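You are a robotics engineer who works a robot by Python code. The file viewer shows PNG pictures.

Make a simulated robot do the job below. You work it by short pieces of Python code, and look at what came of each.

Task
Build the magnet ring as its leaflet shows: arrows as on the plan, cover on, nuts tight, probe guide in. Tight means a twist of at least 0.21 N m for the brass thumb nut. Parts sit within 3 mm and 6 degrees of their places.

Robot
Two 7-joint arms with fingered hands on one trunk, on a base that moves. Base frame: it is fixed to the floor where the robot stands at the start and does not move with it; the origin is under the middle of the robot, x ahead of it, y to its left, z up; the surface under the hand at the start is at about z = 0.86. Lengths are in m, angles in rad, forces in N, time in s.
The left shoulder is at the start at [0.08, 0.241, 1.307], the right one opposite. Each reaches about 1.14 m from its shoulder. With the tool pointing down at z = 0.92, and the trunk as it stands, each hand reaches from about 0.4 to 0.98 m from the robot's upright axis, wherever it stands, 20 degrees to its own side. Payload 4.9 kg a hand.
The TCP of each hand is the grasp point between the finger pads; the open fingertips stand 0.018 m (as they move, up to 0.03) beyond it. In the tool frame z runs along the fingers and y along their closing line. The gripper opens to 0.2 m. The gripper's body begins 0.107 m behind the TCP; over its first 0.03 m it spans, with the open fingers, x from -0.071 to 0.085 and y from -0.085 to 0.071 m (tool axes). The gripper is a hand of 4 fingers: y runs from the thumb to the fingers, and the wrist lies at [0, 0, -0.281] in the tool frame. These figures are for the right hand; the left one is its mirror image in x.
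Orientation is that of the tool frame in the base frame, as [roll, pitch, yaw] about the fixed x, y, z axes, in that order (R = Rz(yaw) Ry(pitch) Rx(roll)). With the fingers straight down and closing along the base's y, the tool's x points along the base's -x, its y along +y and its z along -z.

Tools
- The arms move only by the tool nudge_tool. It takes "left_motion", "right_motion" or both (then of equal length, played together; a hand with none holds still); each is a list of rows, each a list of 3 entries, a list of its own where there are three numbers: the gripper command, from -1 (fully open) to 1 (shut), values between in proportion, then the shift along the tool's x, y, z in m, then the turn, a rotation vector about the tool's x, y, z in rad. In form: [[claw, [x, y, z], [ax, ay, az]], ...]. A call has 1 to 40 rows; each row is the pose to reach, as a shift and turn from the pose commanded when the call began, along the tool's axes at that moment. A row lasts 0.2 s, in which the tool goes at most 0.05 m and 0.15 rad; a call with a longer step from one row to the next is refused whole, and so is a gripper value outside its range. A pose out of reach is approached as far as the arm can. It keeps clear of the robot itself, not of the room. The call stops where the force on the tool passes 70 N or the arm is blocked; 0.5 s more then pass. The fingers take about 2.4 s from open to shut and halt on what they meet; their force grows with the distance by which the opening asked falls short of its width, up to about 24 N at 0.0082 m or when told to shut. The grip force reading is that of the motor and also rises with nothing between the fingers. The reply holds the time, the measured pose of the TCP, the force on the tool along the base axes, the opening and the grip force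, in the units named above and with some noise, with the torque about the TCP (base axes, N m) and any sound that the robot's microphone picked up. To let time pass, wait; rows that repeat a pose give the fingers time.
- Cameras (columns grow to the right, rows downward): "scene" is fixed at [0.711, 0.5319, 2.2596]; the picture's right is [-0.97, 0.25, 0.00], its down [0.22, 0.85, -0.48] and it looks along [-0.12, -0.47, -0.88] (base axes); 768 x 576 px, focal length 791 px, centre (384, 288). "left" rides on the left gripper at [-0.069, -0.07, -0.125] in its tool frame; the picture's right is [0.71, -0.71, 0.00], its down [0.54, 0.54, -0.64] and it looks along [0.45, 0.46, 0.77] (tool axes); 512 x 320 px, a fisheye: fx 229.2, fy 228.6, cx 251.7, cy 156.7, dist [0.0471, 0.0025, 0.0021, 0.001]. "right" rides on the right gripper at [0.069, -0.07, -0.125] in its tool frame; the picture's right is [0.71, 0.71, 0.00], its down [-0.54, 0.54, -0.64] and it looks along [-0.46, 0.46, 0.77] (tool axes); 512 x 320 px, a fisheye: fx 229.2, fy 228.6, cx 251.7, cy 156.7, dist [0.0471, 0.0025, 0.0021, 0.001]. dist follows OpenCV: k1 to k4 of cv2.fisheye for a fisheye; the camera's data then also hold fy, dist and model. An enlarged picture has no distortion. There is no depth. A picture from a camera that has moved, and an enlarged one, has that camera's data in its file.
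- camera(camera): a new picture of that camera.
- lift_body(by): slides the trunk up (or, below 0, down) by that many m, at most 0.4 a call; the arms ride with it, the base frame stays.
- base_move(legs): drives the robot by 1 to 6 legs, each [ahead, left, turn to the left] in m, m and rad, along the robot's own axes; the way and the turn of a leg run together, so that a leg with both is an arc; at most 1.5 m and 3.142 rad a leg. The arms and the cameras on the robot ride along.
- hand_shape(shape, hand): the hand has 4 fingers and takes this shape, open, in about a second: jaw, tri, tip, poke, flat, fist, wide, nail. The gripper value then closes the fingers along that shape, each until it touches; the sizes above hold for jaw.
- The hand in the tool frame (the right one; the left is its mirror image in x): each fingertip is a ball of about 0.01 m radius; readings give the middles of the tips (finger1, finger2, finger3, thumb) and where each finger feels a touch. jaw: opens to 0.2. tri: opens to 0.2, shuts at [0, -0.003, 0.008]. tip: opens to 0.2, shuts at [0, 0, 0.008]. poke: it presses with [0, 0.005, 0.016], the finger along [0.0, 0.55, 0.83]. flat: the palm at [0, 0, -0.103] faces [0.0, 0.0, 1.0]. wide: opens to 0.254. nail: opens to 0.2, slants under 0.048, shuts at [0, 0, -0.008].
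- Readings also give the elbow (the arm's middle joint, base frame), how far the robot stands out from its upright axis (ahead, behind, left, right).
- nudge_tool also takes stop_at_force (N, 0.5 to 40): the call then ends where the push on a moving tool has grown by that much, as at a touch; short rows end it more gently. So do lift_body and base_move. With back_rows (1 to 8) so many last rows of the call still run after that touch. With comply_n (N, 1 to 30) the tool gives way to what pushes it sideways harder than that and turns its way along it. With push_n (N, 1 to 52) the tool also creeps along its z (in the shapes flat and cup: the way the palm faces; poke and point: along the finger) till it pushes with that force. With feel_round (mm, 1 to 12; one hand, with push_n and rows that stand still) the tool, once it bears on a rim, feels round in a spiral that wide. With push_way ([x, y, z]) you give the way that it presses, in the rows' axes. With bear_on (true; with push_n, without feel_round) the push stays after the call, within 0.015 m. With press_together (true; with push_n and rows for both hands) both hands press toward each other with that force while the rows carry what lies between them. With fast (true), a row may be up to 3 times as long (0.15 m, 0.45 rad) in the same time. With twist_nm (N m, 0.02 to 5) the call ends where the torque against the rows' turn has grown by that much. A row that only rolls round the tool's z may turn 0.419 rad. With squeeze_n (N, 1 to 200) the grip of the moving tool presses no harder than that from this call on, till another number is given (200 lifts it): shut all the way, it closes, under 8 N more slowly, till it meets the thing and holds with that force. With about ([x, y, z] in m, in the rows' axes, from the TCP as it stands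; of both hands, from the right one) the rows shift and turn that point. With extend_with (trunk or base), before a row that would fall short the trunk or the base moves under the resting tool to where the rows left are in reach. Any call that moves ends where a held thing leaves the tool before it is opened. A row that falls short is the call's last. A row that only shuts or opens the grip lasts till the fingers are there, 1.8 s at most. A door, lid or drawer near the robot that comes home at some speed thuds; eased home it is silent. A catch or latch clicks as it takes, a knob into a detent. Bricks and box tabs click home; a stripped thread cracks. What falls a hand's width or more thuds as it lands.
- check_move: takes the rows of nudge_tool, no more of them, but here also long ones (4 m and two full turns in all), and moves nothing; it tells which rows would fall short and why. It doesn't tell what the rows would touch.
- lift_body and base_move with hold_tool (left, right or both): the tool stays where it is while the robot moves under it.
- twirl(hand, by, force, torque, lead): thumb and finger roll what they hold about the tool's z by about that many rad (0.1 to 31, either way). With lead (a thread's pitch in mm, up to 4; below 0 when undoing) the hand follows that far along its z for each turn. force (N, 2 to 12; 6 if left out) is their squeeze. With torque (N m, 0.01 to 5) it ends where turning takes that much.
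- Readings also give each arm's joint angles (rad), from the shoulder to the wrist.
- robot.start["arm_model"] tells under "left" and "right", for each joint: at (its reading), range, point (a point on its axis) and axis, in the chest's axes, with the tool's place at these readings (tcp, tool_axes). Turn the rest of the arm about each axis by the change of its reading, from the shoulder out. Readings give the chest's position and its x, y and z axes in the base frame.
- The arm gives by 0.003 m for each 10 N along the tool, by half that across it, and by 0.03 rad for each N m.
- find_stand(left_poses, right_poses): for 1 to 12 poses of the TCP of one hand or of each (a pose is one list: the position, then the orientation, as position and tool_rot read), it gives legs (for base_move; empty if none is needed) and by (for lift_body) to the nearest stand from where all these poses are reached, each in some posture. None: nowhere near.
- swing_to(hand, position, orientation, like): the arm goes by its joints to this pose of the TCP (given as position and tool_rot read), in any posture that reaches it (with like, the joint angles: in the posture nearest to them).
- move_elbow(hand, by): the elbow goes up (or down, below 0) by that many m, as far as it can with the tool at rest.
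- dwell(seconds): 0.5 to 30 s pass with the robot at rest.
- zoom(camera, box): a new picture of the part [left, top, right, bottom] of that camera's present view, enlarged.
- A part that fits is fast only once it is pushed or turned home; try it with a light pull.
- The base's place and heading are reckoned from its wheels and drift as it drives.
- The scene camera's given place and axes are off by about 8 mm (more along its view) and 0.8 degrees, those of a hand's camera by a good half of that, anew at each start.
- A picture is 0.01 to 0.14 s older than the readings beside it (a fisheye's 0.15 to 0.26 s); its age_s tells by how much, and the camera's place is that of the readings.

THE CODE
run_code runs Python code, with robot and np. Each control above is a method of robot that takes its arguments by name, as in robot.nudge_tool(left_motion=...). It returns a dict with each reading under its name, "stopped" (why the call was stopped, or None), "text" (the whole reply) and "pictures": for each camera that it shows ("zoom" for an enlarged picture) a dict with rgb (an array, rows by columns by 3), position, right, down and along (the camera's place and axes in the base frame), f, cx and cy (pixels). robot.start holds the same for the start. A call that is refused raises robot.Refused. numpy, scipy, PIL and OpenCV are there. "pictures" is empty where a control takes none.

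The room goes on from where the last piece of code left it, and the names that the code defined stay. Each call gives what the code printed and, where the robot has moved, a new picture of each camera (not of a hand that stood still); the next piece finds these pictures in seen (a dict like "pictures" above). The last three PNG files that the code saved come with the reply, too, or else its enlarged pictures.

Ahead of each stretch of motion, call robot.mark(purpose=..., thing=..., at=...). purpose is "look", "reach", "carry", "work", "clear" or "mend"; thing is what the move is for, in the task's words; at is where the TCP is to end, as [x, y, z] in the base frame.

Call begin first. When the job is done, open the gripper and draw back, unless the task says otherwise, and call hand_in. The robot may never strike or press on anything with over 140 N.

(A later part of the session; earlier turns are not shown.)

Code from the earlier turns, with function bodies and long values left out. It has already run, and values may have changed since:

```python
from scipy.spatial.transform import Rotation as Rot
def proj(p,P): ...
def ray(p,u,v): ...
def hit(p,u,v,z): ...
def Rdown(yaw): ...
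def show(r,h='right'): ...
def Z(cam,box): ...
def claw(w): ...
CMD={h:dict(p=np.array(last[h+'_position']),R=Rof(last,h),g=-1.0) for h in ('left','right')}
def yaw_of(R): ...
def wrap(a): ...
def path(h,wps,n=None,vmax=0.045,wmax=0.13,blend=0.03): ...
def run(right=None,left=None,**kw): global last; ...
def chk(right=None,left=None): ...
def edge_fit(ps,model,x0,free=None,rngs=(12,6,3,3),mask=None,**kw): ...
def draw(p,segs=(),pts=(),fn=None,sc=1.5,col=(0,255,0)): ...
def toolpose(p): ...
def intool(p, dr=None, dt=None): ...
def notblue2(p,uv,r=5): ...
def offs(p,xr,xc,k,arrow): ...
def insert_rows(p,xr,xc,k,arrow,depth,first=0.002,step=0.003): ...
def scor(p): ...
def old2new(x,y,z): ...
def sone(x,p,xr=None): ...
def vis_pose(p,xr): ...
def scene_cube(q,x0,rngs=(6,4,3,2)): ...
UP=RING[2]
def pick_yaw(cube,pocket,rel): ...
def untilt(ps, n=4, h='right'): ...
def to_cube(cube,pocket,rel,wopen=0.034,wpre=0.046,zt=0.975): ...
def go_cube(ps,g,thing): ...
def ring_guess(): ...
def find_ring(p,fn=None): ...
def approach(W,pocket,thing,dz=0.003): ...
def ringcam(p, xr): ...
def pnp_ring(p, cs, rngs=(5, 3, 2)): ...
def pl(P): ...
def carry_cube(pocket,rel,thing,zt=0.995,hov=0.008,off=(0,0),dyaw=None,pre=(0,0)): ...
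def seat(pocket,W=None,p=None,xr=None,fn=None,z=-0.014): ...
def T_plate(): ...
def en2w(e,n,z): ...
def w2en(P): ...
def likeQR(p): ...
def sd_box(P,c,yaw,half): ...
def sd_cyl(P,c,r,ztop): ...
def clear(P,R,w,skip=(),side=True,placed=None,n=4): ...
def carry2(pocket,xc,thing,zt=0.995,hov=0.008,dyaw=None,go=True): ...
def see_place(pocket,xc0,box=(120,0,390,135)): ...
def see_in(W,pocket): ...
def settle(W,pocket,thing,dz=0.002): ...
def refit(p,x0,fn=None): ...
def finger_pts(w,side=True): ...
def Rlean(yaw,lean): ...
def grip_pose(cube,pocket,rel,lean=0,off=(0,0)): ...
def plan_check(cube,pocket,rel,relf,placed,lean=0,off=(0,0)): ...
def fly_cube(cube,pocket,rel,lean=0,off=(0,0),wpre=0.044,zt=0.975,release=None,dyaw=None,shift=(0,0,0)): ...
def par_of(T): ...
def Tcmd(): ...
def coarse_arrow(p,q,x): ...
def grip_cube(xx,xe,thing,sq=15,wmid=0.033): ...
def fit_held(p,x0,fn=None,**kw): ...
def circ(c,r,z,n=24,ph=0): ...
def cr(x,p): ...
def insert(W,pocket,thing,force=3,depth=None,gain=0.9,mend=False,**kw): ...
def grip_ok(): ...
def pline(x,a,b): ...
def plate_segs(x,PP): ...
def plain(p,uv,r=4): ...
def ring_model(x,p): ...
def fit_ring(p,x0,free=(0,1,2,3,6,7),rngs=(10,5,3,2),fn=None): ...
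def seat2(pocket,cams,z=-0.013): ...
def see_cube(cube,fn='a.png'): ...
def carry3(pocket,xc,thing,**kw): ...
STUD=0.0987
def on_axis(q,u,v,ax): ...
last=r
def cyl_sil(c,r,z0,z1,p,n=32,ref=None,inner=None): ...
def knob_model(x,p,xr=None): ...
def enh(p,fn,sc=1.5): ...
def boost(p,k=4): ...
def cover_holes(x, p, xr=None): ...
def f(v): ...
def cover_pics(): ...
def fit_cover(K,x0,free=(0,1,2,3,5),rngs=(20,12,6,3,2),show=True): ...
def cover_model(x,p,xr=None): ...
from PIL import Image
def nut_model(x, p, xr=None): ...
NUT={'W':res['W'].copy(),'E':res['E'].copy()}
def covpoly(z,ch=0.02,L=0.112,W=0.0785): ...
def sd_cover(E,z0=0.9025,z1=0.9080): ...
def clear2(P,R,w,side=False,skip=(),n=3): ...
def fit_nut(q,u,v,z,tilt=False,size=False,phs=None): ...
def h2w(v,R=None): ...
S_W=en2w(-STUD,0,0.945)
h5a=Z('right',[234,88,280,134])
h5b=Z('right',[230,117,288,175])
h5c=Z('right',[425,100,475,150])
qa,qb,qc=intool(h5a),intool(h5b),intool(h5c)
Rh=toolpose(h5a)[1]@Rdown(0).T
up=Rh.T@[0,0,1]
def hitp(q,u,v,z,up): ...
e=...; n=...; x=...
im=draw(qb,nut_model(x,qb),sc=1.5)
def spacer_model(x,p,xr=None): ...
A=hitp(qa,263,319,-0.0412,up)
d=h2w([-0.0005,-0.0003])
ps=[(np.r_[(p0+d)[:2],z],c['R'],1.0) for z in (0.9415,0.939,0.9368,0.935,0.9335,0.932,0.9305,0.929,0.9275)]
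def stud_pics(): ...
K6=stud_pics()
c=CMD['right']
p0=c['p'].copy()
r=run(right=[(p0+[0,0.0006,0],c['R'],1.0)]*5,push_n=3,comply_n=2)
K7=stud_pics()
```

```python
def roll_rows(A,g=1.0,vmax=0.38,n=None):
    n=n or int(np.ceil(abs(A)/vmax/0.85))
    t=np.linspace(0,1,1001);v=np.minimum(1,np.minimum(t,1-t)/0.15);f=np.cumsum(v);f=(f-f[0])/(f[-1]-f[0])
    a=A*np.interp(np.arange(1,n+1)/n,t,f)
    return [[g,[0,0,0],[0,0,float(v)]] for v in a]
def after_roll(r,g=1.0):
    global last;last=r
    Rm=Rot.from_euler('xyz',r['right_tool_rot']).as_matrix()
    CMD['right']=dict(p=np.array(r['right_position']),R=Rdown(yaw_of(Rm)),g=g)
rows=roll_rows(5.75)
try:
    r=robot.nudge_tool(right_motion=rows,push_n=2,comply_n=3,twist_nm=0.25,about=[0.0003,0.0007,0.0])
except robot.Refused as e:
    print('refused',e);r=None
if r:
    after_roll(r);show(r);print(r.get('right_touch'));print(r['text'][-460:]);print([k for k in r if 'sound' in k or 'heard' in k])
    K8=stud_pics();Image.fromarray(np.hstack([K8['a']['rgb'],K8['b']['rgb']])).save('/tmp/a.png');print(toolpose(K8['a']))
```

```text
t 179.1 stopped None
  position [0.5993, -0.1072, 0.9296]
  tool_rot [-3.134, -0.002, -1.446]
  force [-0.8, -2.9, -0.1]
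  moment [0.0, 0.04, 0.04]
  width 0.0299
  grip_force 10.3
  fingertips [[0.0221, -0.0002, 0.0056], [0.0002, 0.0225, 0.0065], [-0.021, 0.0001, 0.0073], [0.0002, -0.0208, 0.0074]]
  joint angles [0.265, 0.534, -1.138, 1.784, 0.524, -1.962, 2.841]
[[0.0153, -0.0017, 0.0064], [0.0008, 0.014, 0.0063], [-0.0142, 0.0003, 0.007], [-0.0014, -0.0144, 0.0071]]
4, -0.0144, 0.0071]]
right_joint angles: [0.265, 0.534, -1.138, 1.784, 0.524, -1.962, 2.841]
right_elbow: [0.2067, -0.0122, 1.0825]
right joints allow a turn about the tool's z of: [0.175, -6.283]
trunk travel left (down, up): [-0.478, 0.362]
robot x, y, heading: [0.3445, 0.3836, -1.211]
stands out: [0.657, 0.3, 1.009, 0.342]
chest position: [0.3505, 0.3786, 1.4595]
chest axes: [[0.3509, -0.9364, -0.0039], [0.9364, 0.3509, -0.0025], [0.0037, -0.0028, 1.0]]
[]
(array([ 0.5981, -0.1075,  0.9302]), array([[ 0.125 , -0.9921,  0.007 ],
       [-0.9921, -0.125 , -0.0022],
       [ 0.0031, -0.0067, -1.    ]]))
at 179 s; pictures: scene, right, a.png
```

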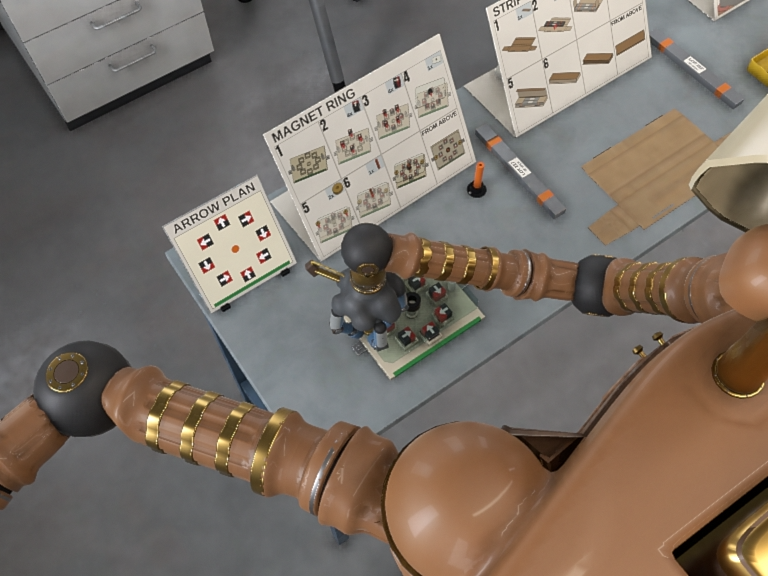

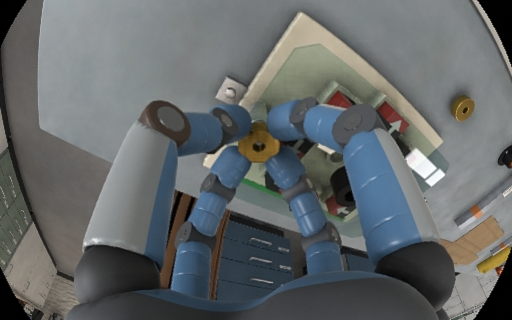

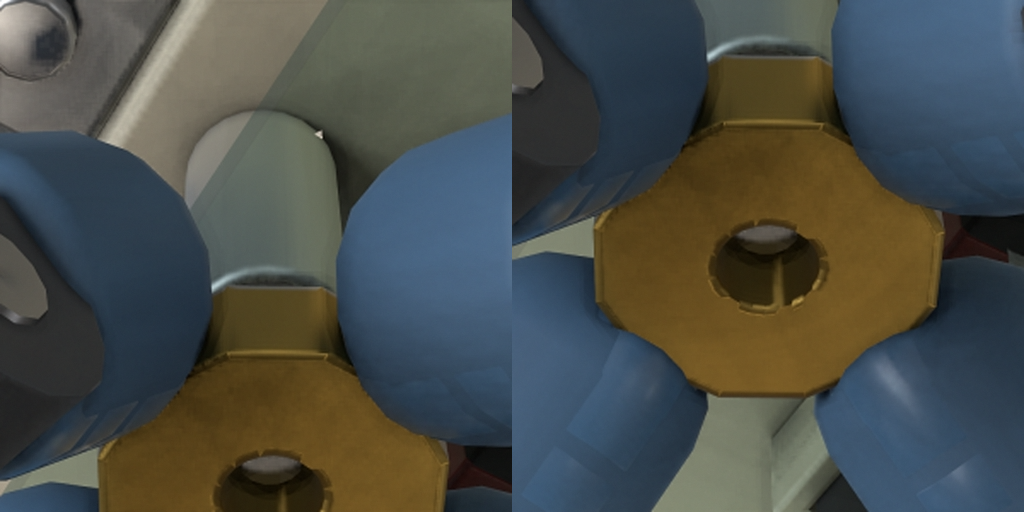

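```python
c=CMD['right'];p0=c['p'].copy();g=claw(0.042);y0=yaw_of(c['R']);A=(UP+np.radians(32)-y0)%(2*np.pi);print(np.degrees(A))
sv=dict(c);CMD['right']=dict(p=p0,R=c['R'],g=g)
N=NUT['E'][:2];mid=(p0[:2]+N)/2
ps=path('right',[(np.r_[p0[:2],0.960],y0+0.1,None),(np.r_[mid,0.964],y0+A/2,None),(np.r_[N,0.958],y0+A-0.15,None),(np.r_[N,0.932],y0+A,None),(np.r_[N,0.898],y0+A,None)],vmax=0.034,wmax=0.148,blend=0.018)
CMD['right']=sv
print(len(ps))
for p,R,g_ in ps[::3]: print(w2en(p),round(np.degrees(wrap(yaw_of(R)-UP))),clear2(p,R,0.042,n=1))
print(chk(right=ps))
```

```text
226.44999559319933
38
[-0.1001 -0.0004  0.9314] 166 [(2.9, 'f1', 'cover')]
[-0.0993  0.0002  0.9544] 171 [(23.7, 'f3', 'stud-1')]
[-0.0874  0.0083  0.9605] -175 [(23.4, 'thumb', 'stud-1')]
[-0.0673  0.0221  0.9613] -153 [(21.3, 'thumb', 'stud-1')]
[-0.0448  0.0376  0.9623] -128 [(14.8, 'f3', 'knob')]
[-0.0222  0.0531  0.9632] -103 [(21.1, 'thumb', 'knob')]
[0.0004 0.0687 0.9638] -78 [(23.2, 'thumb', 'knob')]
[0.0236 0.0846 0.9624] -53 [(33.9, 'f1', 'cover')]
[0.0467 0.1005 0.9609] -28 [(32.4, 'f1', 'cover')]
[0.0699 0.1164 0.9595] -3 [(31.7, 'f1', 'cover')]
[0.0905 0.1306 0.9582] 19 [(35.7, 'f1', 'cover')]
[0.0944 0.1333 0.9253] 32 [(17.6, 'f1', 'cover')]
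[0.0944 0.1333 0.8997] 32 [(10.7, 'f1', 'nutE')]
right hand would fall short: row 27, 28, 29, 30, 31, 32, 33, 34, 35, 36, 37, 38 (row 27: joint 6, 7 at its end (1 is at the shoulder); short by 0.003 m and 2.496 rad; another posture of the arm reaches the last pose; with extend_with the robot looks for a place from which the rows are in reach)
right fingertips at the last pose, as now bent (base frame): [[0.451, -0.29, 0.89], [0.481, -0.286, 0.89], [0.485, -0.316, 0.889], [0.456, -0.32, 0.889]]
at 179 s; pictures: scene
```

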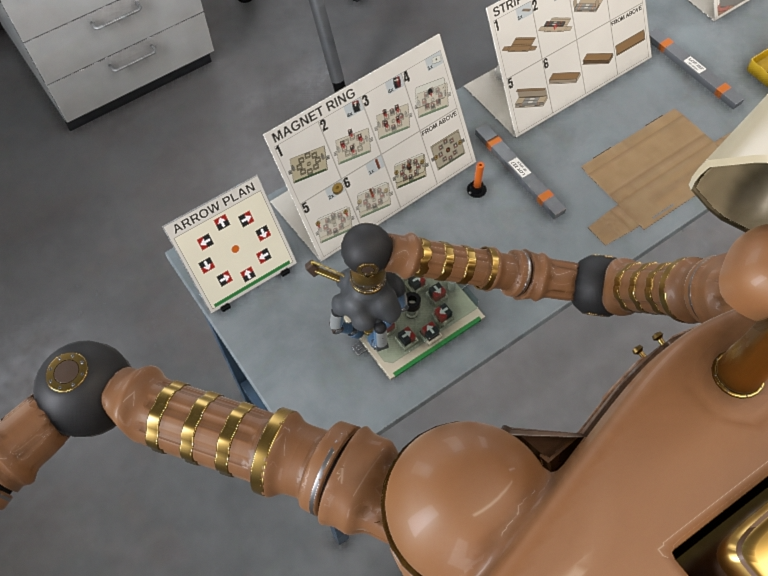

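```python
def mkrows(h,poses):
    c=CMD[h];rows=[];prev=np.zeros(3)
    for p,R,g in poses:
        rv=Rot.from_matrix(c['R'].T@R).as_rotvec();a=np.linalg.norm(rv)
        if a>1e-6:
            alt=rv*(a-2*np.pi)/a
            if np.linalg.norm(alt-prev)<np.linalg.norm(rv-prev): rv=alt
        prev=rv
        rows.append([float(g),(c['R'].T@(np.asarray(p)-c['p'])).tolist(),rv.tolist()])
    return rows
print(chk(right=ps));print(np.round([r_[2][2] for r_ in mkrows('right',ps)],2))
```

```text
every row is in reach
right fingertips at the last pose, as now bent (base frame): [[0.451, -0.29, 0.89], [0.481, -0.286, 0.89], [0.485, -0.316, 0.889], [0.456, -0.32, 0.889]]
[-0.01 -0.02 -0.05 -0.1  -0.16 -0.24 -0.34 -0.46 -0.59 -0.73 -0.88 -1.02
 -1.17 -1.31 -1.46 -1.6  -1.75 -1.89 -2.04 -2.18 -2.33 -2.47 -2.62 -2.76
 -2.91 -3.05 -3.2  -3.34 -3.48 -3.61 -3.73 -3.83 -3.91 -3.94 -3.95 -3.95
 -3.95 -3.95]
at 179 s; pictures: scene
```

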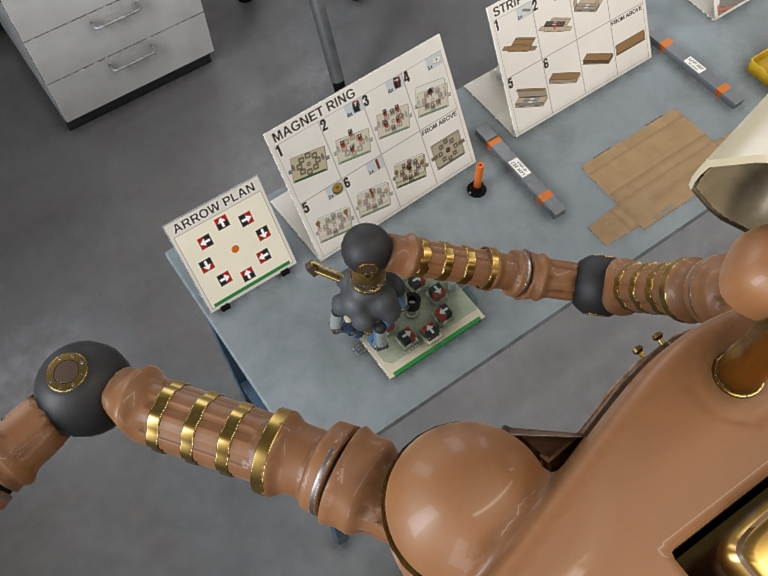

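```python
CMD['right']['p']=np.array([0.5985,-0.1075,0.9297]);c=CMD['right'];p0=c['p'].copy()
robot.mark(purpose='clear',thing='brass thumb nut',at=[float(p0[0]),float(p0[1]),0.96])
r=run(right=[(p0,c['R'],g)]*2);print(r['right_width'],r['right_fingertips'],r.get('right_touch'),r['right_force'])
if not r.get('right_touch'):
    ps=path('right',[(np.r_[p0[:2],0.960],y0+0.1,None),(np.r_[mid,0.964],y0+A/2,None),(np.r_[N,0.958],y0+A-0.15,None),(np.r_[N,0.932],y0+A,None),(np.r_[N,0.900],y0+A,None)],vmax=0.034,wmax=0.148,blend=0.018)
    robot.mark(purpose='reach',thing='brass thumb nut',at=[float(N[0]),float(N[1]),0.880])
    r=run(right=(ps+[ps[-1]]*2)[:40]);show(r);print(r.get('right_touch'));print(r['text'][-400:-280])
    h1=Z('right',[215,75,305,165]);q=intool(h1)
    m=(h1['rgb'][:,:,0].astype(int)-h1['rgb'][:,:,2]>40);print(np.argwhere(m).mean(0))
    Image.fromarray(h1['rgb']).save('/tmp/a.png')
    sw=Z('scene',[355,315,385,345]);Image.fromarray(sw['rgb']).save('/tmp/b.png')
```

```text
0.0425 [[0.029, -0.0004, 0.0078], [-0.0003, 0.0298, 0.0072], [-0.0301, -0.0001, 0.0082], [0.0008, -0.0307, 0.0079]] None [0.3, -1.2, 0.1]
t 188.7 stopped None
  position [0.4684, -0.3035, 0.8975]
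  tool_rot [3.136, 0.012, 2.509]
  force [0.2, -1.0, 0.1]
  moment [0.0, -0.01, 0.01]
  width 0.0419
  grip_force 0.1
  fingertips [[0.0308, 0.0006, 0.008], [0.0, 0.0304, 0.009], [-0.0301, -0.0001, 0.0082], [0.0008, -0.0307, 0.0079]]
  joint angles [0.618, 1.236, -1.843, 1.564, 1.223, -1.297, -1.114]
None
1.843, 1.564, 1.223, -1.297, -1.114]
right_elbow: [0.0789, -0.1898, 1.2998]
right joints allow a turn about the tool's z
[327.7658 248.1393]
at 189 s; pictures: scene, right, a.png, b.png
```

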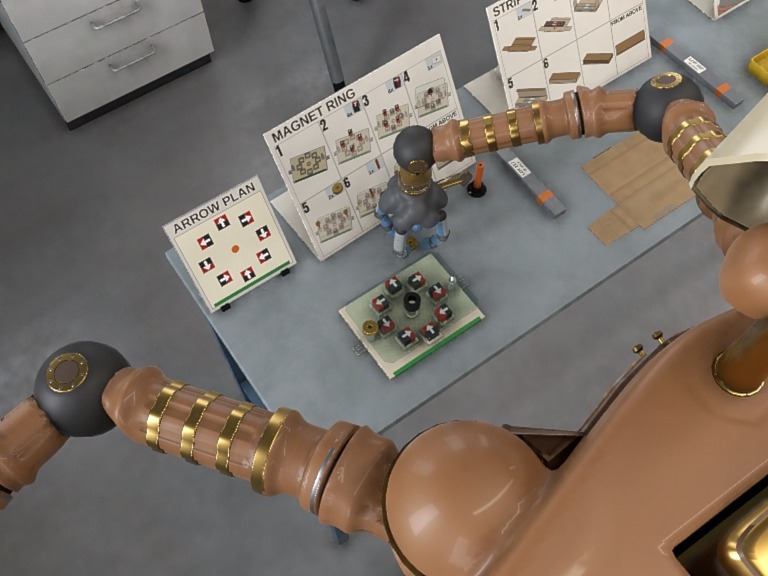

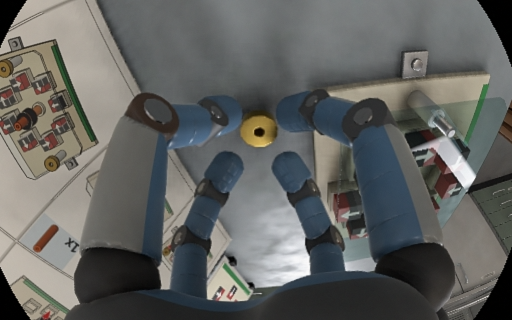

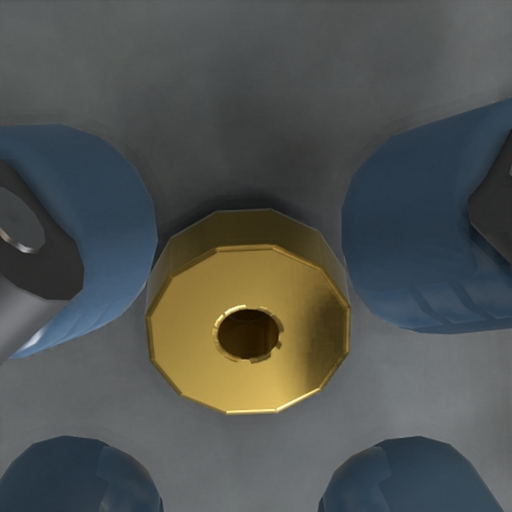

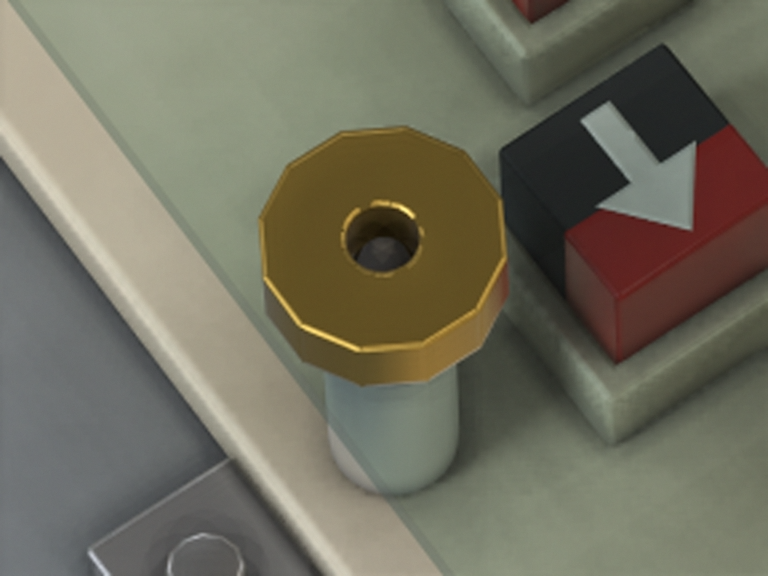

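```python
NUT['W'][:3]=en2w(-STUD,0,0.9256)
best=None
for ph in np.arange(0,np.pi/6,np.pi/24):
    x,e,n=edge_fit([q],nut_model,np.r_[hit(q,248,334,-0.0255),ph,0.0151,0.0098,0.00428,0,0],free=[0,1,2,3],rngs=(5,3,2))
    if best is None or e<best[1]: best=(x,e,n)
x,e,n=best;print(x[:3]*1000,np.degrees(x[3]),e,n,toolpose(h1)[0]);draw(q,nut_model(x,q),fn='/tmp/a.png');xe=x
```

```text
[  0.5463   2.6767 -24.3006] 32.927552739183035 0.33440907738539694 173 [ 0.4691 -0.3017  0.8987]
at 189 s; pictures: a.png
```

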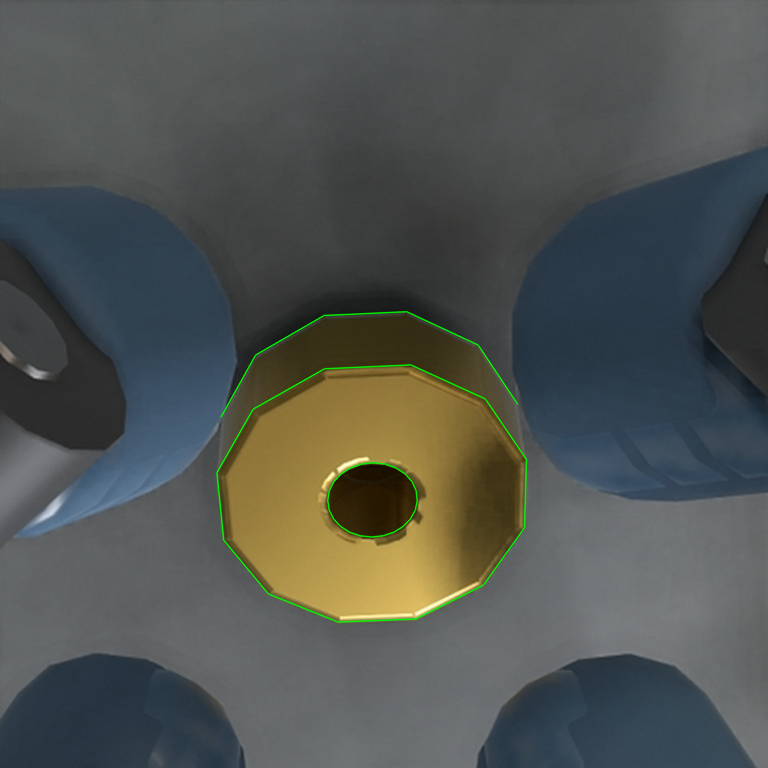

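```python
c=CMD['right'];p0=c['p'].copy();d=h2w([0.0003,0.0019])
ps=[(np.r_[(p0+d*s)[:2],p0[2]-dz],c['R'],c['g']) for s,dz in ((0.6,0.0025),(1,0.0065),(1,0.0105),(1,0.0135),(1,0.0155),(1,0.017),(1,0.0185),(1,0.020),(1,0.0212))]
r=run(right=ps,stop_at_force=3);show(r);print(r.get('right_touch'))
h2=Z('right',[215,85,305,175]);q=intool(h2);x,e,n=fit_nut(q,247,345,-0.006);print(x[:3]*1000,np.degrees(x[3]),e,n)
c=CMD['right'];p0=c['p'].copy()
if r['stopped'] and np.hypot(*x[:2])<0.002 and x[2]>-0.0075:
    r=run(right=[(p0,c['R'],g) for g in (claw(0.030),1.0,1.0)],squeeze_n=10,push_n=3);show(r);print(r.get('right_touch'))
    h3=Z('right',[215,85,305,175]);q=intool(h3);x,e,n=fit_nut(q,249,349,-0.0045,tilt=True);print(x*1000,np.degrees(x[3]),e,n)
draw(q,nut_model(x,q),fn='/tmp/a.png');
```

```text
t 191.3 stopped stopped in row 9 (right hand): the force on the tool changed by as much as was asked; the commanded pose now lies on the row's line, as far along as the tool got
  position [0.4702, -0.3011, 0.8798]
  tool_rot [3.136, 0.01, 2.509]
  force [0.4, 0.6, 0.3]
  moment [0.02, -0.01, 0.01]
  width 0.0433
  grip_force 0.1
  fingertips [[0.0311, 0.0005, 0.0077], [0.0, 0.0304, 0.009], [-0.0301, -0.0001, 0.0082], [0.0003, -0.0309, 0.0089]]
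  joint angles [0.607, 1.21, -1.852, 1.534, 1.203, -1.279, -1.121]
None
[ 0.324   0.2157 -5.622 ] 3.317373116413329 0.4082801937151763 188
t 193.5 stopped None
  position [0.471, -0.3011, 0.878]
  tool_rot [3.138, 0.01, 2.509]
  force [-0.8, 0.4, 2.4]
  moment [0.0, 0.03, -0.02]
  width 0.0326
  grip_force 10.1
  fingertips [[0.0226, -0.001, 0.0065], [0.0002, 0.0215, 0.0062], [-0.0209, 0.0001, 0.0072], [0.0, -0.0227, 0.0057]]
  joint angles [0.607, 1.206, -1.854, 1.532, 1.199, -1.279, -1.121]
[[0.0164, -0.0019, 0.0073], [0.0017, 0.0138, 0.0064], [-0.0139, 0.0003, 0.007], [-0.0001, -0.0182, 0.0089]]
[ -0.672    0.0056  -3.9346 135.6601  15.1      9.8      4.28    -1.0573
  -1.779 ] 7.77275380236717 0.41010864948221337 143
at 194 s; pictures: scene, right, a.png
```

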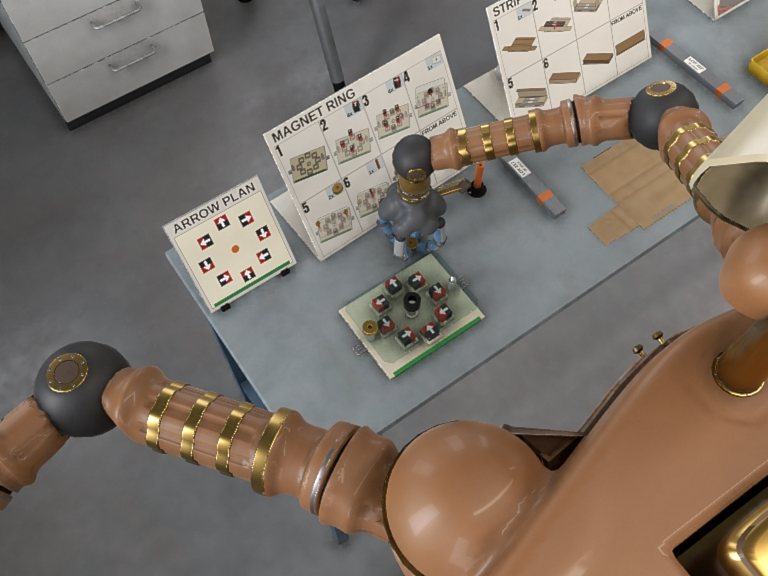

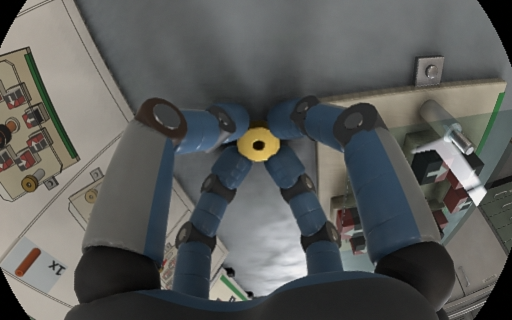

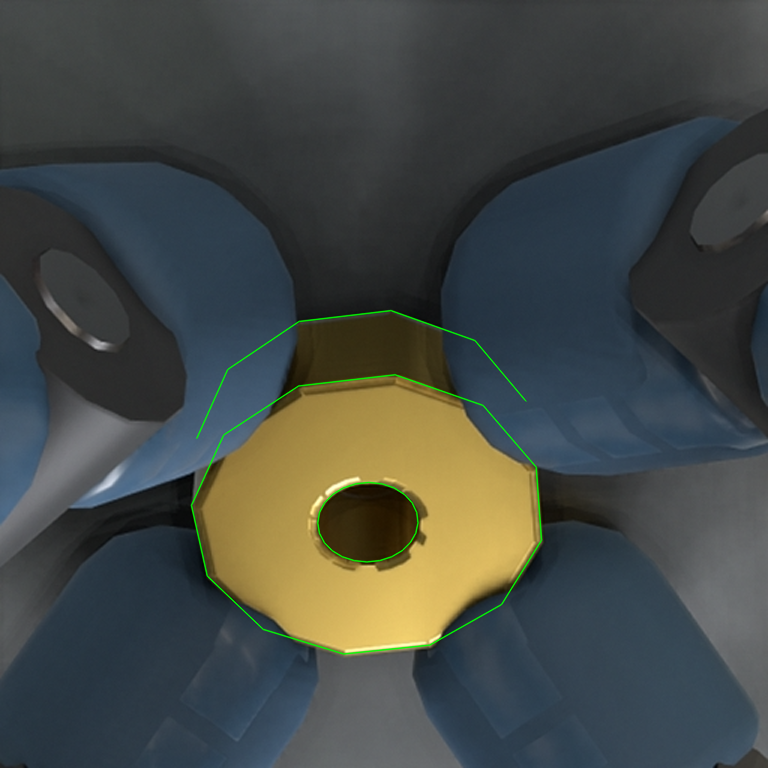

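```python
xn=np.array([-0.0005,0.0,-0.004])
c=CMD['right'];p0=c['p'].copy();y0=yaw_of(c['R']);y1=UP+np.radians(135)
S_E=en2w(STUD,0,0.944);T=S_E-h2w(xn,Rdown(y1));T[2]=0.944
lift=[(p0+[0,0,dz],c['R'],1.0) for dz in (0.004,0.011,0.019)]
sv=dict(c);CMD['right']=dict(p=lift[-1][0],R=c['R'],g=1.0)
ps=path('right',[(np.r_[p0[:2],0.950],y0+0.1,1.0),(np.r_[T[:2],0.953],y1,1.0),(T,y1,1.0)],vmax=0.03,wmax=0.145,blend=0.015)
CMD['right']=sv;ps=lift+ps[1:]
for p,R,g_ in ps[::2]: print(w2en(p),round(np.degrees(wrap(yaw_of(R)-UP))),clear2(p,R,0.028,n=1,skip=('nutE',)))
t=chk(right=ps);print(t)
if 'every row is in reach' in t:
    robot.mark(purpose='carry',thing='brass thumb nut',at=[float(S_E[0]),float(S_E[1]),0.931])
    r=run(right=ps+[ps[-1]]*3);show(r);print(r.get('right_touch'));print(r['text'][-400:-270])
    h5a=Z('right',[234,88,280,134]);h5b=Z('right',[230,117,288,175]);h5c=Z('right',[40,95,100,155])
    Image.fromarray(np.hstack([h5a['rgb'],h5b['rgb'],h5c['rgb']])).save('/tmp/a.png');print(toolpose(h5a))
```

```text
[0.0906 0.1327 0.882 ] 32 [(8.6, 'f1', 'cover')]
[0.0906 0.1327 0.897 ] 32 [(10.2, 'f1', 'cover')]
[0.0906 0.1327 0.9246] 35 [(20.4, 'f1', 'cover')]
[0.0911 0.1238 0.9502] 44 [(31.9, 'f1', 'cover')]
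[0.0924 0.1018 0.9507] 60 [(23.3, 'f2', 'cover')]
[0.0937 0.0799 0.9512] 76 [(23.3, 'f3', 'cover')]
[0.095  0.0579 0.9517] 92 [(23.2, 'f3', 'cover')]
[0.0962 0.0359 0.9522] 108 [(14.0, 'f2', 'stud1')]
[0.0975 0.0146 0.9527] 124 [(13.5, 'f2', 'stud1')]
[0.0982 0.0017 0.9506] 133 [(15.9, 'f3', 'stud1')]
[ 0.0983 -0.0004  0.944 ] 135 [(11.2, 'f1', 'stud1')]
every row is in reach
right fingertips at the last pose, as now bent (base frame): [[0.405, -0.202, 0.936], [0.394, -0.172, 0.936], [0.421, -0.161, 0.935], [0.435, -0.19, 0.936]]
t 198.4 stopped None
  position [0.4144, -0.1799, 0.9424]
  tool_rot [-3.131, -0.001, -1.979]
  force [0.5, 0.4, -0.5]
  moment [0.0, 0.01, 0.01]
  width 0.0317
  grip_force 10.1
  fingertips [[0.0233, -0.0007, 0.0074], [-0.0004, 0.0193, 0.006], [-0.0204, -0.0001, 0.0065], [-0.0009, -0.0237, 0.0077]]
  joint angles [0.721, 1.445, -2.047, 2.014, 1.223, -1.194, -2.555]
[[0.0146, -0.0034, 0.0072], [0.0019, 0.0131, 0.0064], [-0.0133, 0.0003, 0.0055], [-0.0015, -0.0161, 0.0068]]
2.047, 2.014, 1.223, -1.194, -2.555]
right_elbow: [0.0274, -0.204, 1.3857]
right joints allow a turn about the tool's z of: [6.109
(array([ 0.413 , -0.1784,  0.9435]), array([[-0.3976, -0.9175,  0.0104],
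       [-0.9175,  0.3976, -0.0034],
       [-0.001 , -0.0109, -0.9999]]))
at 198 s; pictures: scene, right, a.png
```

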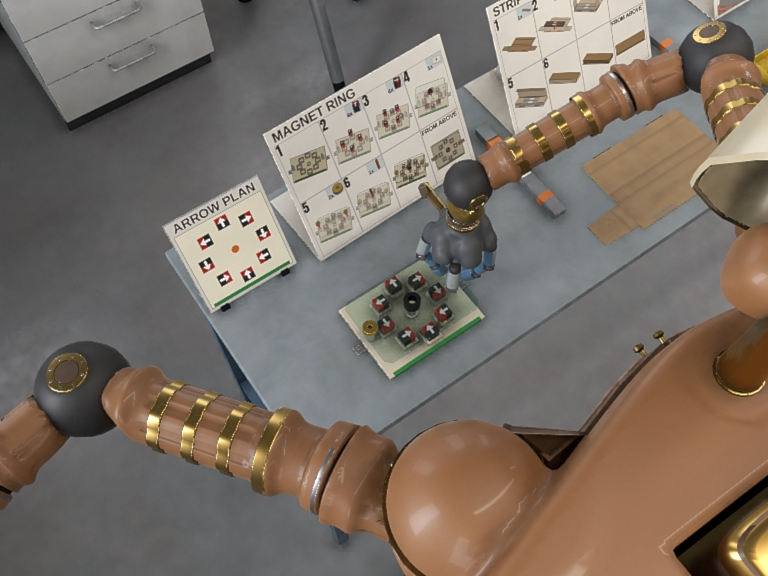

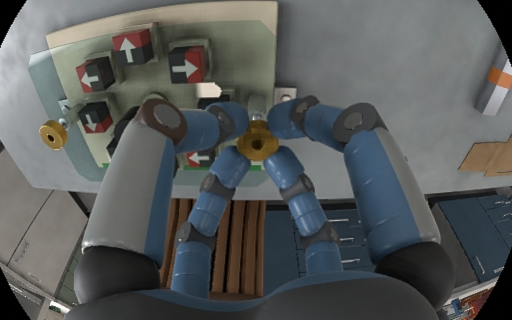

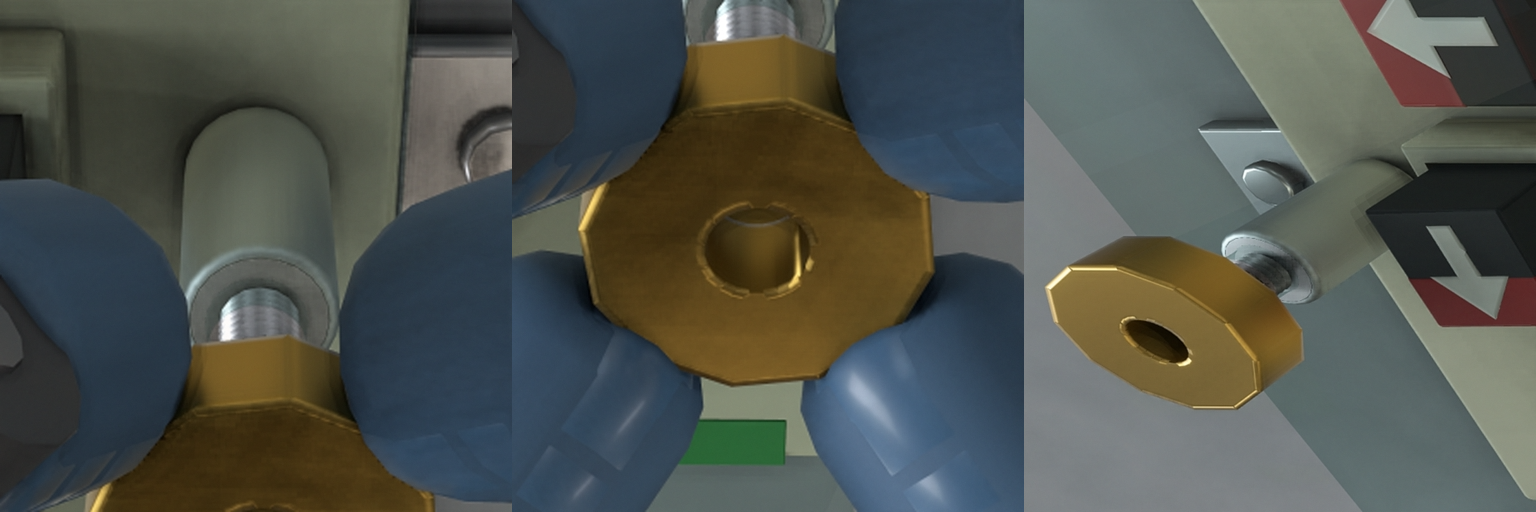

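```python
qa,qb,qc=intool(h5a),intool(h5b),intool(h5c)
Rh=toolpose(h5a)[1]@Rdown(0).T;up=Rh.T@[0,0,1];print('world up in hand',up)
for z in (-0.039,-0.040,-0.041,-0.042):
    A=hitp(qa,260,318,z,up);B=hitp(qc,245,267,z,up);print(z,A*1000,B*1000,np.linalg.norm(A-B),'top',(A+up*0.018)*1000)
x,e,n=edge_fit([qb],nut_model,np.r_[hit(qb,245,250,-0.004),0.135,0.0151,0.0098,0.00428,0,0],free=[0,1,2,3,7,8],rngs=(5,3,2));print(x*1000,e,n)
B=hitp(qc,245,267,-0.0408,up);print('W nut top above spacer top',[ (dz,np.round(np.linalg.norm(proj(qc,B+up*dz)[0]-[132,340]),1)) for dz in (0.021,0.022,0.023,0.024,0.025)])
draw(qb,nut_model(x,qb),fn='/tmp/a.png');
```

```text
world up in hand [ 0.001  -0.0109  0.9999]
-0.039 [ -1.8987  -1.2587 -39.0141] [ 136.4966 -140.0406  -40.6644] 0.19600096440074463 top [ -1.8804  -1.4545 -21.0152]
-0.04 [ -1.5002  -0.82   -40.0098] [ 137.7461 -140.4553  -41.6703] 0.19720627480785052 top [ -1.4819  -1.0158 -22.0109]
-0.041 [ -1.1017  -0.3813 -41.0055] [ 138.9957 -140.8701  -42.6761] 0.19841158521495636 top [ -1.0834  -0.577  -23.0065]
-0.042 [ -0.7032   0.0575 -42.0012] [ 140.2452 -141.2848  -43.6819] 0.19961689562206222 top [ -0.6849  -0.1383 -24.0022]
[ -0.1772  -0.2796  -4.2992 129.475   15.1      9.8      4.28    30.8729
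   6.2589] 0.3586616207134932 183
W nut top above spacer top [(0.021, np.float64(19.4)), (0.022, np.float64(13.3)), (0.023, np.float64(7.3)), (0.024, np.float64(1.2)), (0.025, np.float64(5.1))]
at 198 s; pictures: a.png
```

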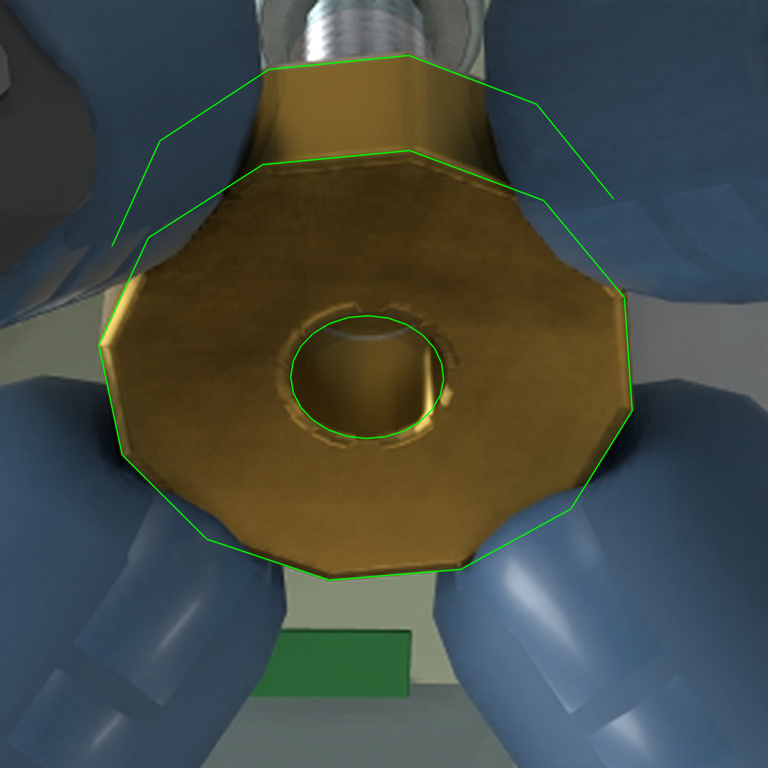

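```python
c=CMD['right'];p0=c['p'].copy();d=h2w([-0.0003,-0.0002])
ps=[(np.r_[(p0+d)[:2],z],c['R'],1.0) for z in (0.9415,0.939,0.9368,0.935,0.9335,0.932,0.9305,0.929,0.9275)]
r=run(right=ps,stop_at_force=2.5);show(r);print(r.get('right_touch'))
K6=stud_pics();Image.fromarray(np.hstack([K6['a']['rgb'],K6['b']['rgb']])).save('/tmp/a.png');print(toolpose(K6['a'])[0])
```

```text
t 200.5 stopped stopped in row 8 (right hand): the force on the tool changed by as much as was asked; the commanded pose now lies on the row's line, as far along as the tool got
  position [0.4129, -0.1803, 0.9307]
  tool_rot [-3.13, 0.001, -1.981]
  force [1.8, 0.5, 0.5]
  moment [0.02, -0.03, -0.03]
  width 0.0311
  grip_force 10.3
  fingertips [[0.0223, -0.0011, 0.0063], [-0.0005, 0.0214, 0.0059], [-0.0221, -0.0006, 0.0071], [0.0004, -0.0232, 0.0064]]
  joint angles [0.719, 1.428, -2.061, 1.998, 1.208, -1.183, -2.559]
[[0.0155, -0.0028, 0.0064], [0.0016, 0.0135, 0.0061], [-0.0143, -0.0007, 0.0068], [-0.0003, -0.0161, 0.0074]]
[ 0.4115 -0.1805  0.9312]
at 201 s; pictures: scene, right, a.png
```

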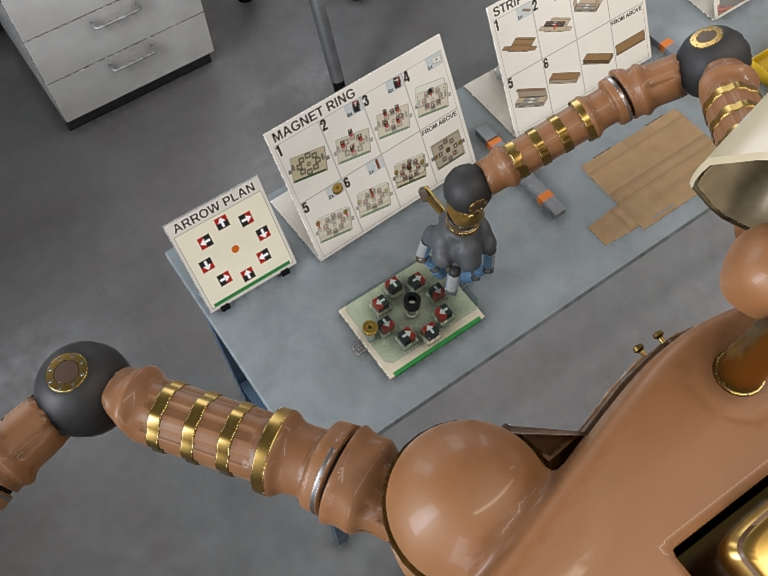

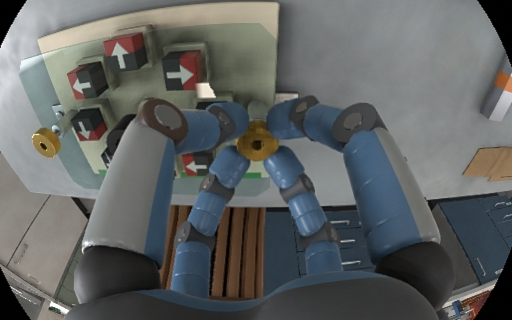

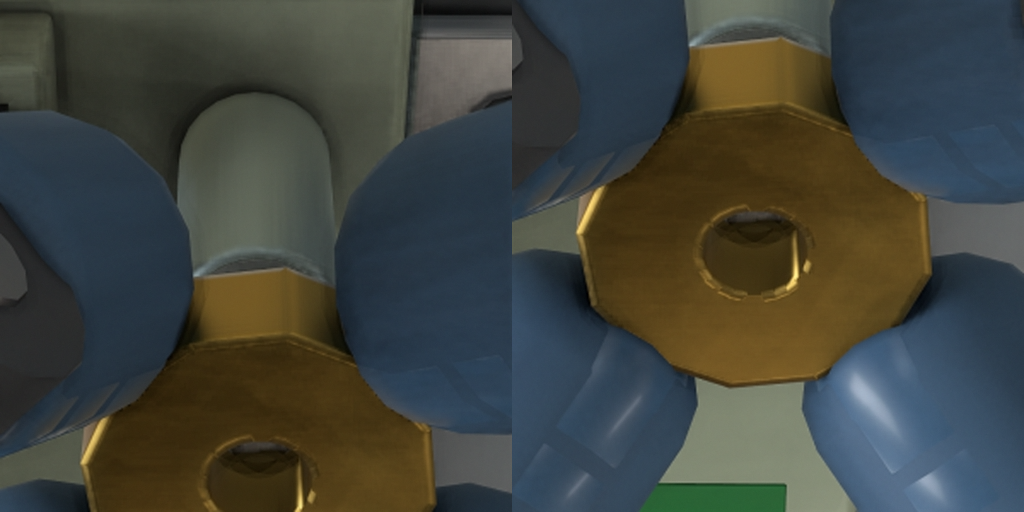

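```python
robot.mark(purpose='work',thing='brass thumb nut',at=[float(S_E[0]),float(S_E[1]),0.930])
r=robot.nudge_tool(right_motion=roll_rows(2.55,n=10),push_n=2.5,comply_n=3,twist_nm=0.25,about=[0.0004,-0.0002,0.0])
after_roll(r);show(r);print(r.get('right_touch'));print(r['text'][-400:-270])
K8=stud_pics();Image.fromarray(np.hstack([K8['a']['rgb'],K8['b']['rgb']])).save('/tmp/a.png');print(toolpose(K8['a']));print(np.degrees(wrap(yaw_of(CMD['right']['R'])-UP)))
```

```text
t 203.3 stopped None
  position [0.4152, -0.1812, 0.9298]
  tool_rot [3.131, 0.005, 1.751]
  force [3.6, 0.4, 2.1]
  moment [0.01, -0.08, 0.06]
  width 0.0305
  grip_force 9.9
  fingertips [[0.0217, 0.0001, 0.006], [-0.0008, 0.0217, 0.0068], [-0.0222, 0.0008, 0.0061], [0.0005, -0.0216, 0.0068]]
  joint angles [0.885, 0.986, -1.775, 1.991, 0.953, -1.627, -0.246]
[[0.014, -0.001, 0.0056], [0.0008, 0.0137, 0.0059], [-0.0143, 0.0021, 0.0068], [-0.0005, -0.0138, 0.006]]
5, 1.991, 0.953, -1.627, -0.246]
right_elbow: [-0.0026, -0.1155, 1.2065]
right joints allow a turn about the tool's z of: [3.665, 
(array([ 0.4147, -0.1809,  0.9299]), array([[-0.1791,  0.9838,  0.0114],
       [ 0.9838,  0.1792, -0.0043],
       [-0.0062,  0.0104, -0.9999]]))
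-11.275388489875183
at 203 s; pictures: scene, right, a.png
```

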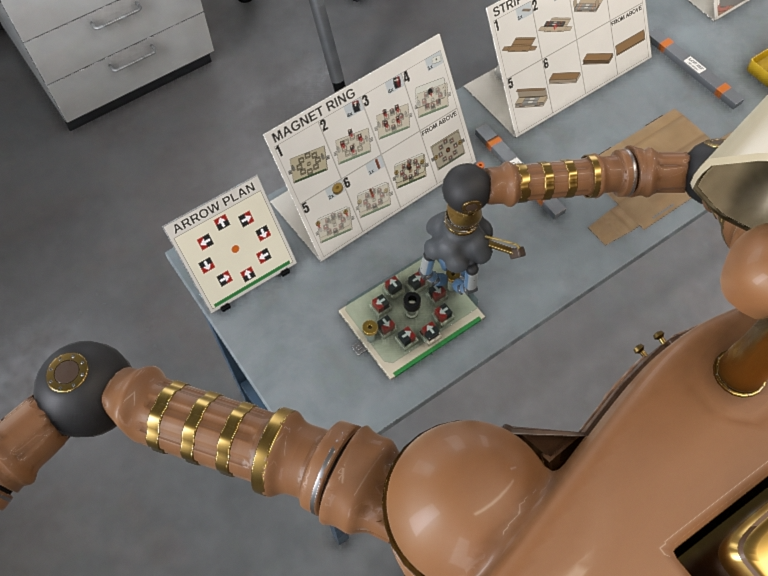

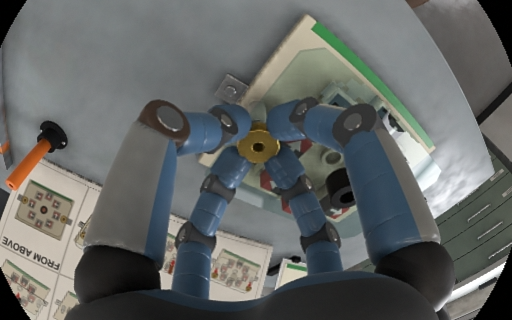

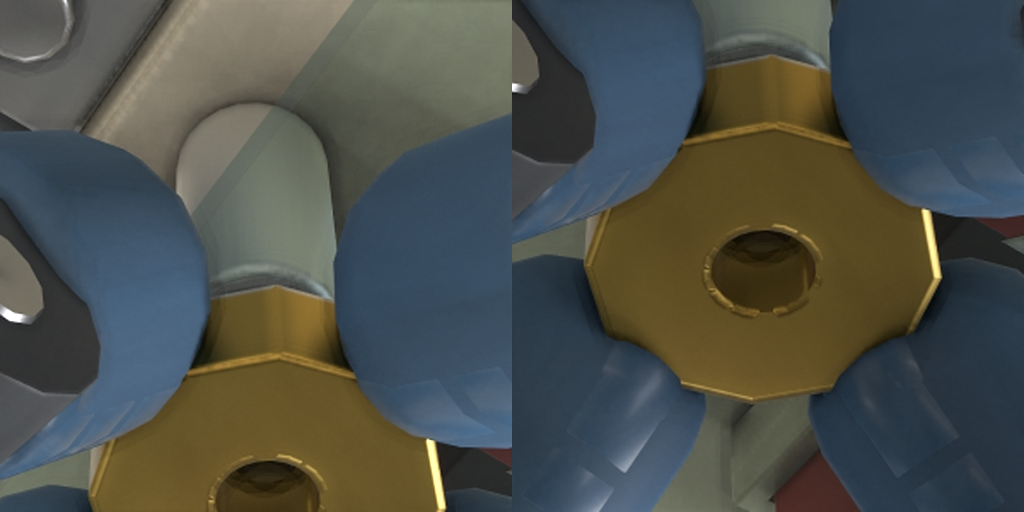

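```python
NUT['E'][:3]=en2w(STUD,0,0.9262)
CMD['right']['p']=np.array([0.4143,-0.1810,0.9295]);c=CMD['right'];p0=c['p'].copy();R0=c['R'];g=claw(0.044)
robot.mark(purpose='clear',thing='brass thumb nut',at=[float(p0[0]),float(p0[1]),0.968])
r=run(right=[(p0,R0,g)]*2+[(p0+[0,0,dz],R0,g) for dz in (0.007,0.02,0.033,0.039)]);print(r['right_width'],r.get('right_touch'),r['right_position'],r['right_force'])
robot.mark(purpose='reach',thing='brass thumb nut',at=[float(S_E[0]),float(S_E[1]),0.929])
r=robot.hand_shape(shape='tip',hand='right');CMD['right']['g']=-1.0;print(r['t'],r['right_fingertips'],r['right_position'])
# close from wide open while sinking only as far as the knob allows
R1=Rdown(UP+np.radians(0));T=np.r_[S_E[:2],0.9475]
c=CMD['right'];ps=[]
gs=[-0.7,-0.5,-0.3,-0.1,0.1,0.3,0.45,claw(0.042),claw(0.042),claw(0.042),claw(0.042),claw(0.042)]
zs=[0.968,0.9675,0.967,0.966,0.964,0.961,0.957,0.953,0.9495,0.9475,0.9475,0.9475]
for i,(g_,z) in enumerate(zip(gs,zs)):
    s=min(1,(i+1)/8);ps.append((np.r_[c['p'][:2]+(T[:2]-c['p'][:2])*s,z],Rdown(yaw_of(R0)+wrap(UP-yaw_of(R0))*s),g_))
for p,R,g_ in ps: print(round(p[2],4),clear2(p,R,(1-g_)*0.1,side=True,n=1))
r=run(right=ps);show(r);print(r.get('right_touch'))
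h1=Z('right',[215,80,305,170]);Image.fromarray(h1['rgb']).save('/tmp/a.png')
```

```text
0.0444 None [0.4138, -0.1812, 0.9691] [0.2, -1.3, 0.1]
207.0 [[0.1408, -0.0005, -0.0092], [0.0001, 0.1083, 0.0085], [-0.1409, -0.0001, -0.0084], [-0.0003, -0.1084, 0.0087]] [0.4136, -0.1812, 0.969]
0.968 [(19.0, 'f2', 'knob')]
0.9675 [(18.7, 'f2', 'knob')]
0.967 [(19.6, 'f2', 'knob')]
0.966 [(22.5, 'f2', 'knob')]
0.964 [(26.9, 'f2', 'knob')]
0.961 [(27.6, 'f2', 'nutE')]
0.957 [(19.5, 'f2', 'nutE')]
0.953 [(12.3, 'f2', 'nutE')]
0.9495 [(9.7, 'f2', 'nutE')]
0.9475 [(8.2, 'f2', 'nutE')]
0.9475 [(8.2, 'f2', 'nutE')]
0.9475 [(8.2, 'f2', 'nutE')]
t 210.1 stopped None
  position [0.4153, -0.1814, 0.9459]
  tool_rot [3.136, 0.001, 1.954]
  force [-0.6, -0.2, 0.1]
  moment [-0.01, -0.01, 0.0]
  width 0.0468
  grip_force 4.6
  fingertips [[0.1463, -0.0001, -0.0128], [-0.0004, 0.0284, 0.0078], [-0.1461, -0.0004, -0.0132], [-0.0002, -0.0358, 0.0077]]
  joint angles [0.869, 1.031, -1.768, 2.011, 1.002, -1.628, -0.417]
None
at 210 s; pictures: scene, right, a.png
```

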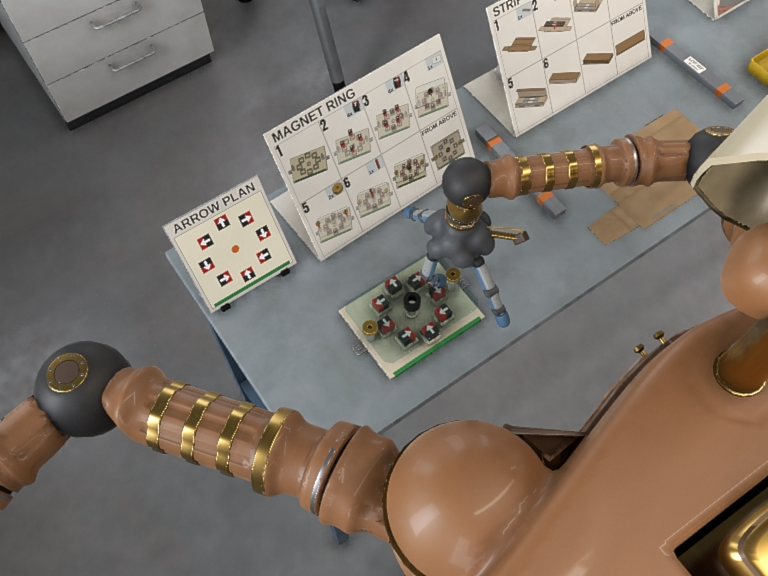

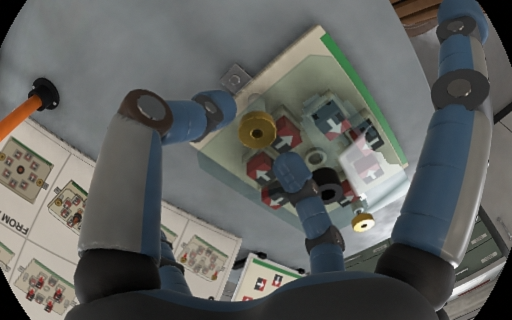

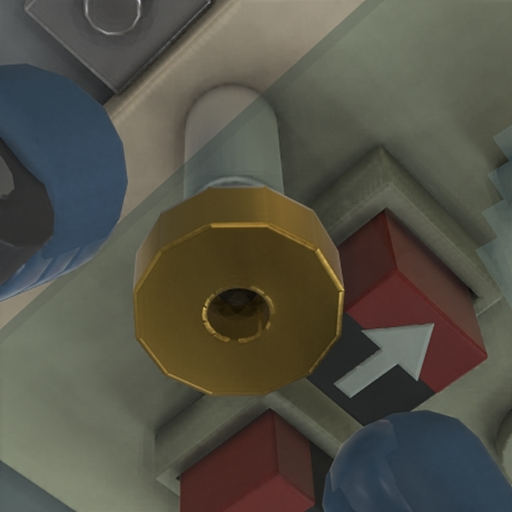

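```python
def fit_nut2(q,u,v,z,tilt=False):
    best=None
    for dz in (-0.002,0,0.002):
      for ph in np.arange(0,np.pi/6,np.pi/24):
        x,e,n=edge_fit([q],nut_model,np.r_[hit(q,u,v,z+dz),ph,0.0151,0.0098,0.00428,0,0],free=[0,1,2,3]+([7,8] if tilt else []),rngs=(4,3,2))
        sc=e*150/n
        if best is None or sc<best[3]: best=(x,e,n,sc)
    return best[:3]
q=intool(h1);x,e,n=fit_nut2(q,238,314,-0.0205);print(x[:3]*1000,np.degrees(x[3]),e,n,toolpose(h1)[0]);draw(q,nut_model(x,q),fn='/tmp/a.png');
cam=robot.camera(camera='right');print(cam['text'][:200] if 'text' in cam else cam.keys())
```

```text
[  0.4586   0.3455 -19.6409] 25.996846094935957 0.5168968804219614 177 [ 0.4144 -0.1791  0.9472]
taken
at 210 s; pictures: a.png
```

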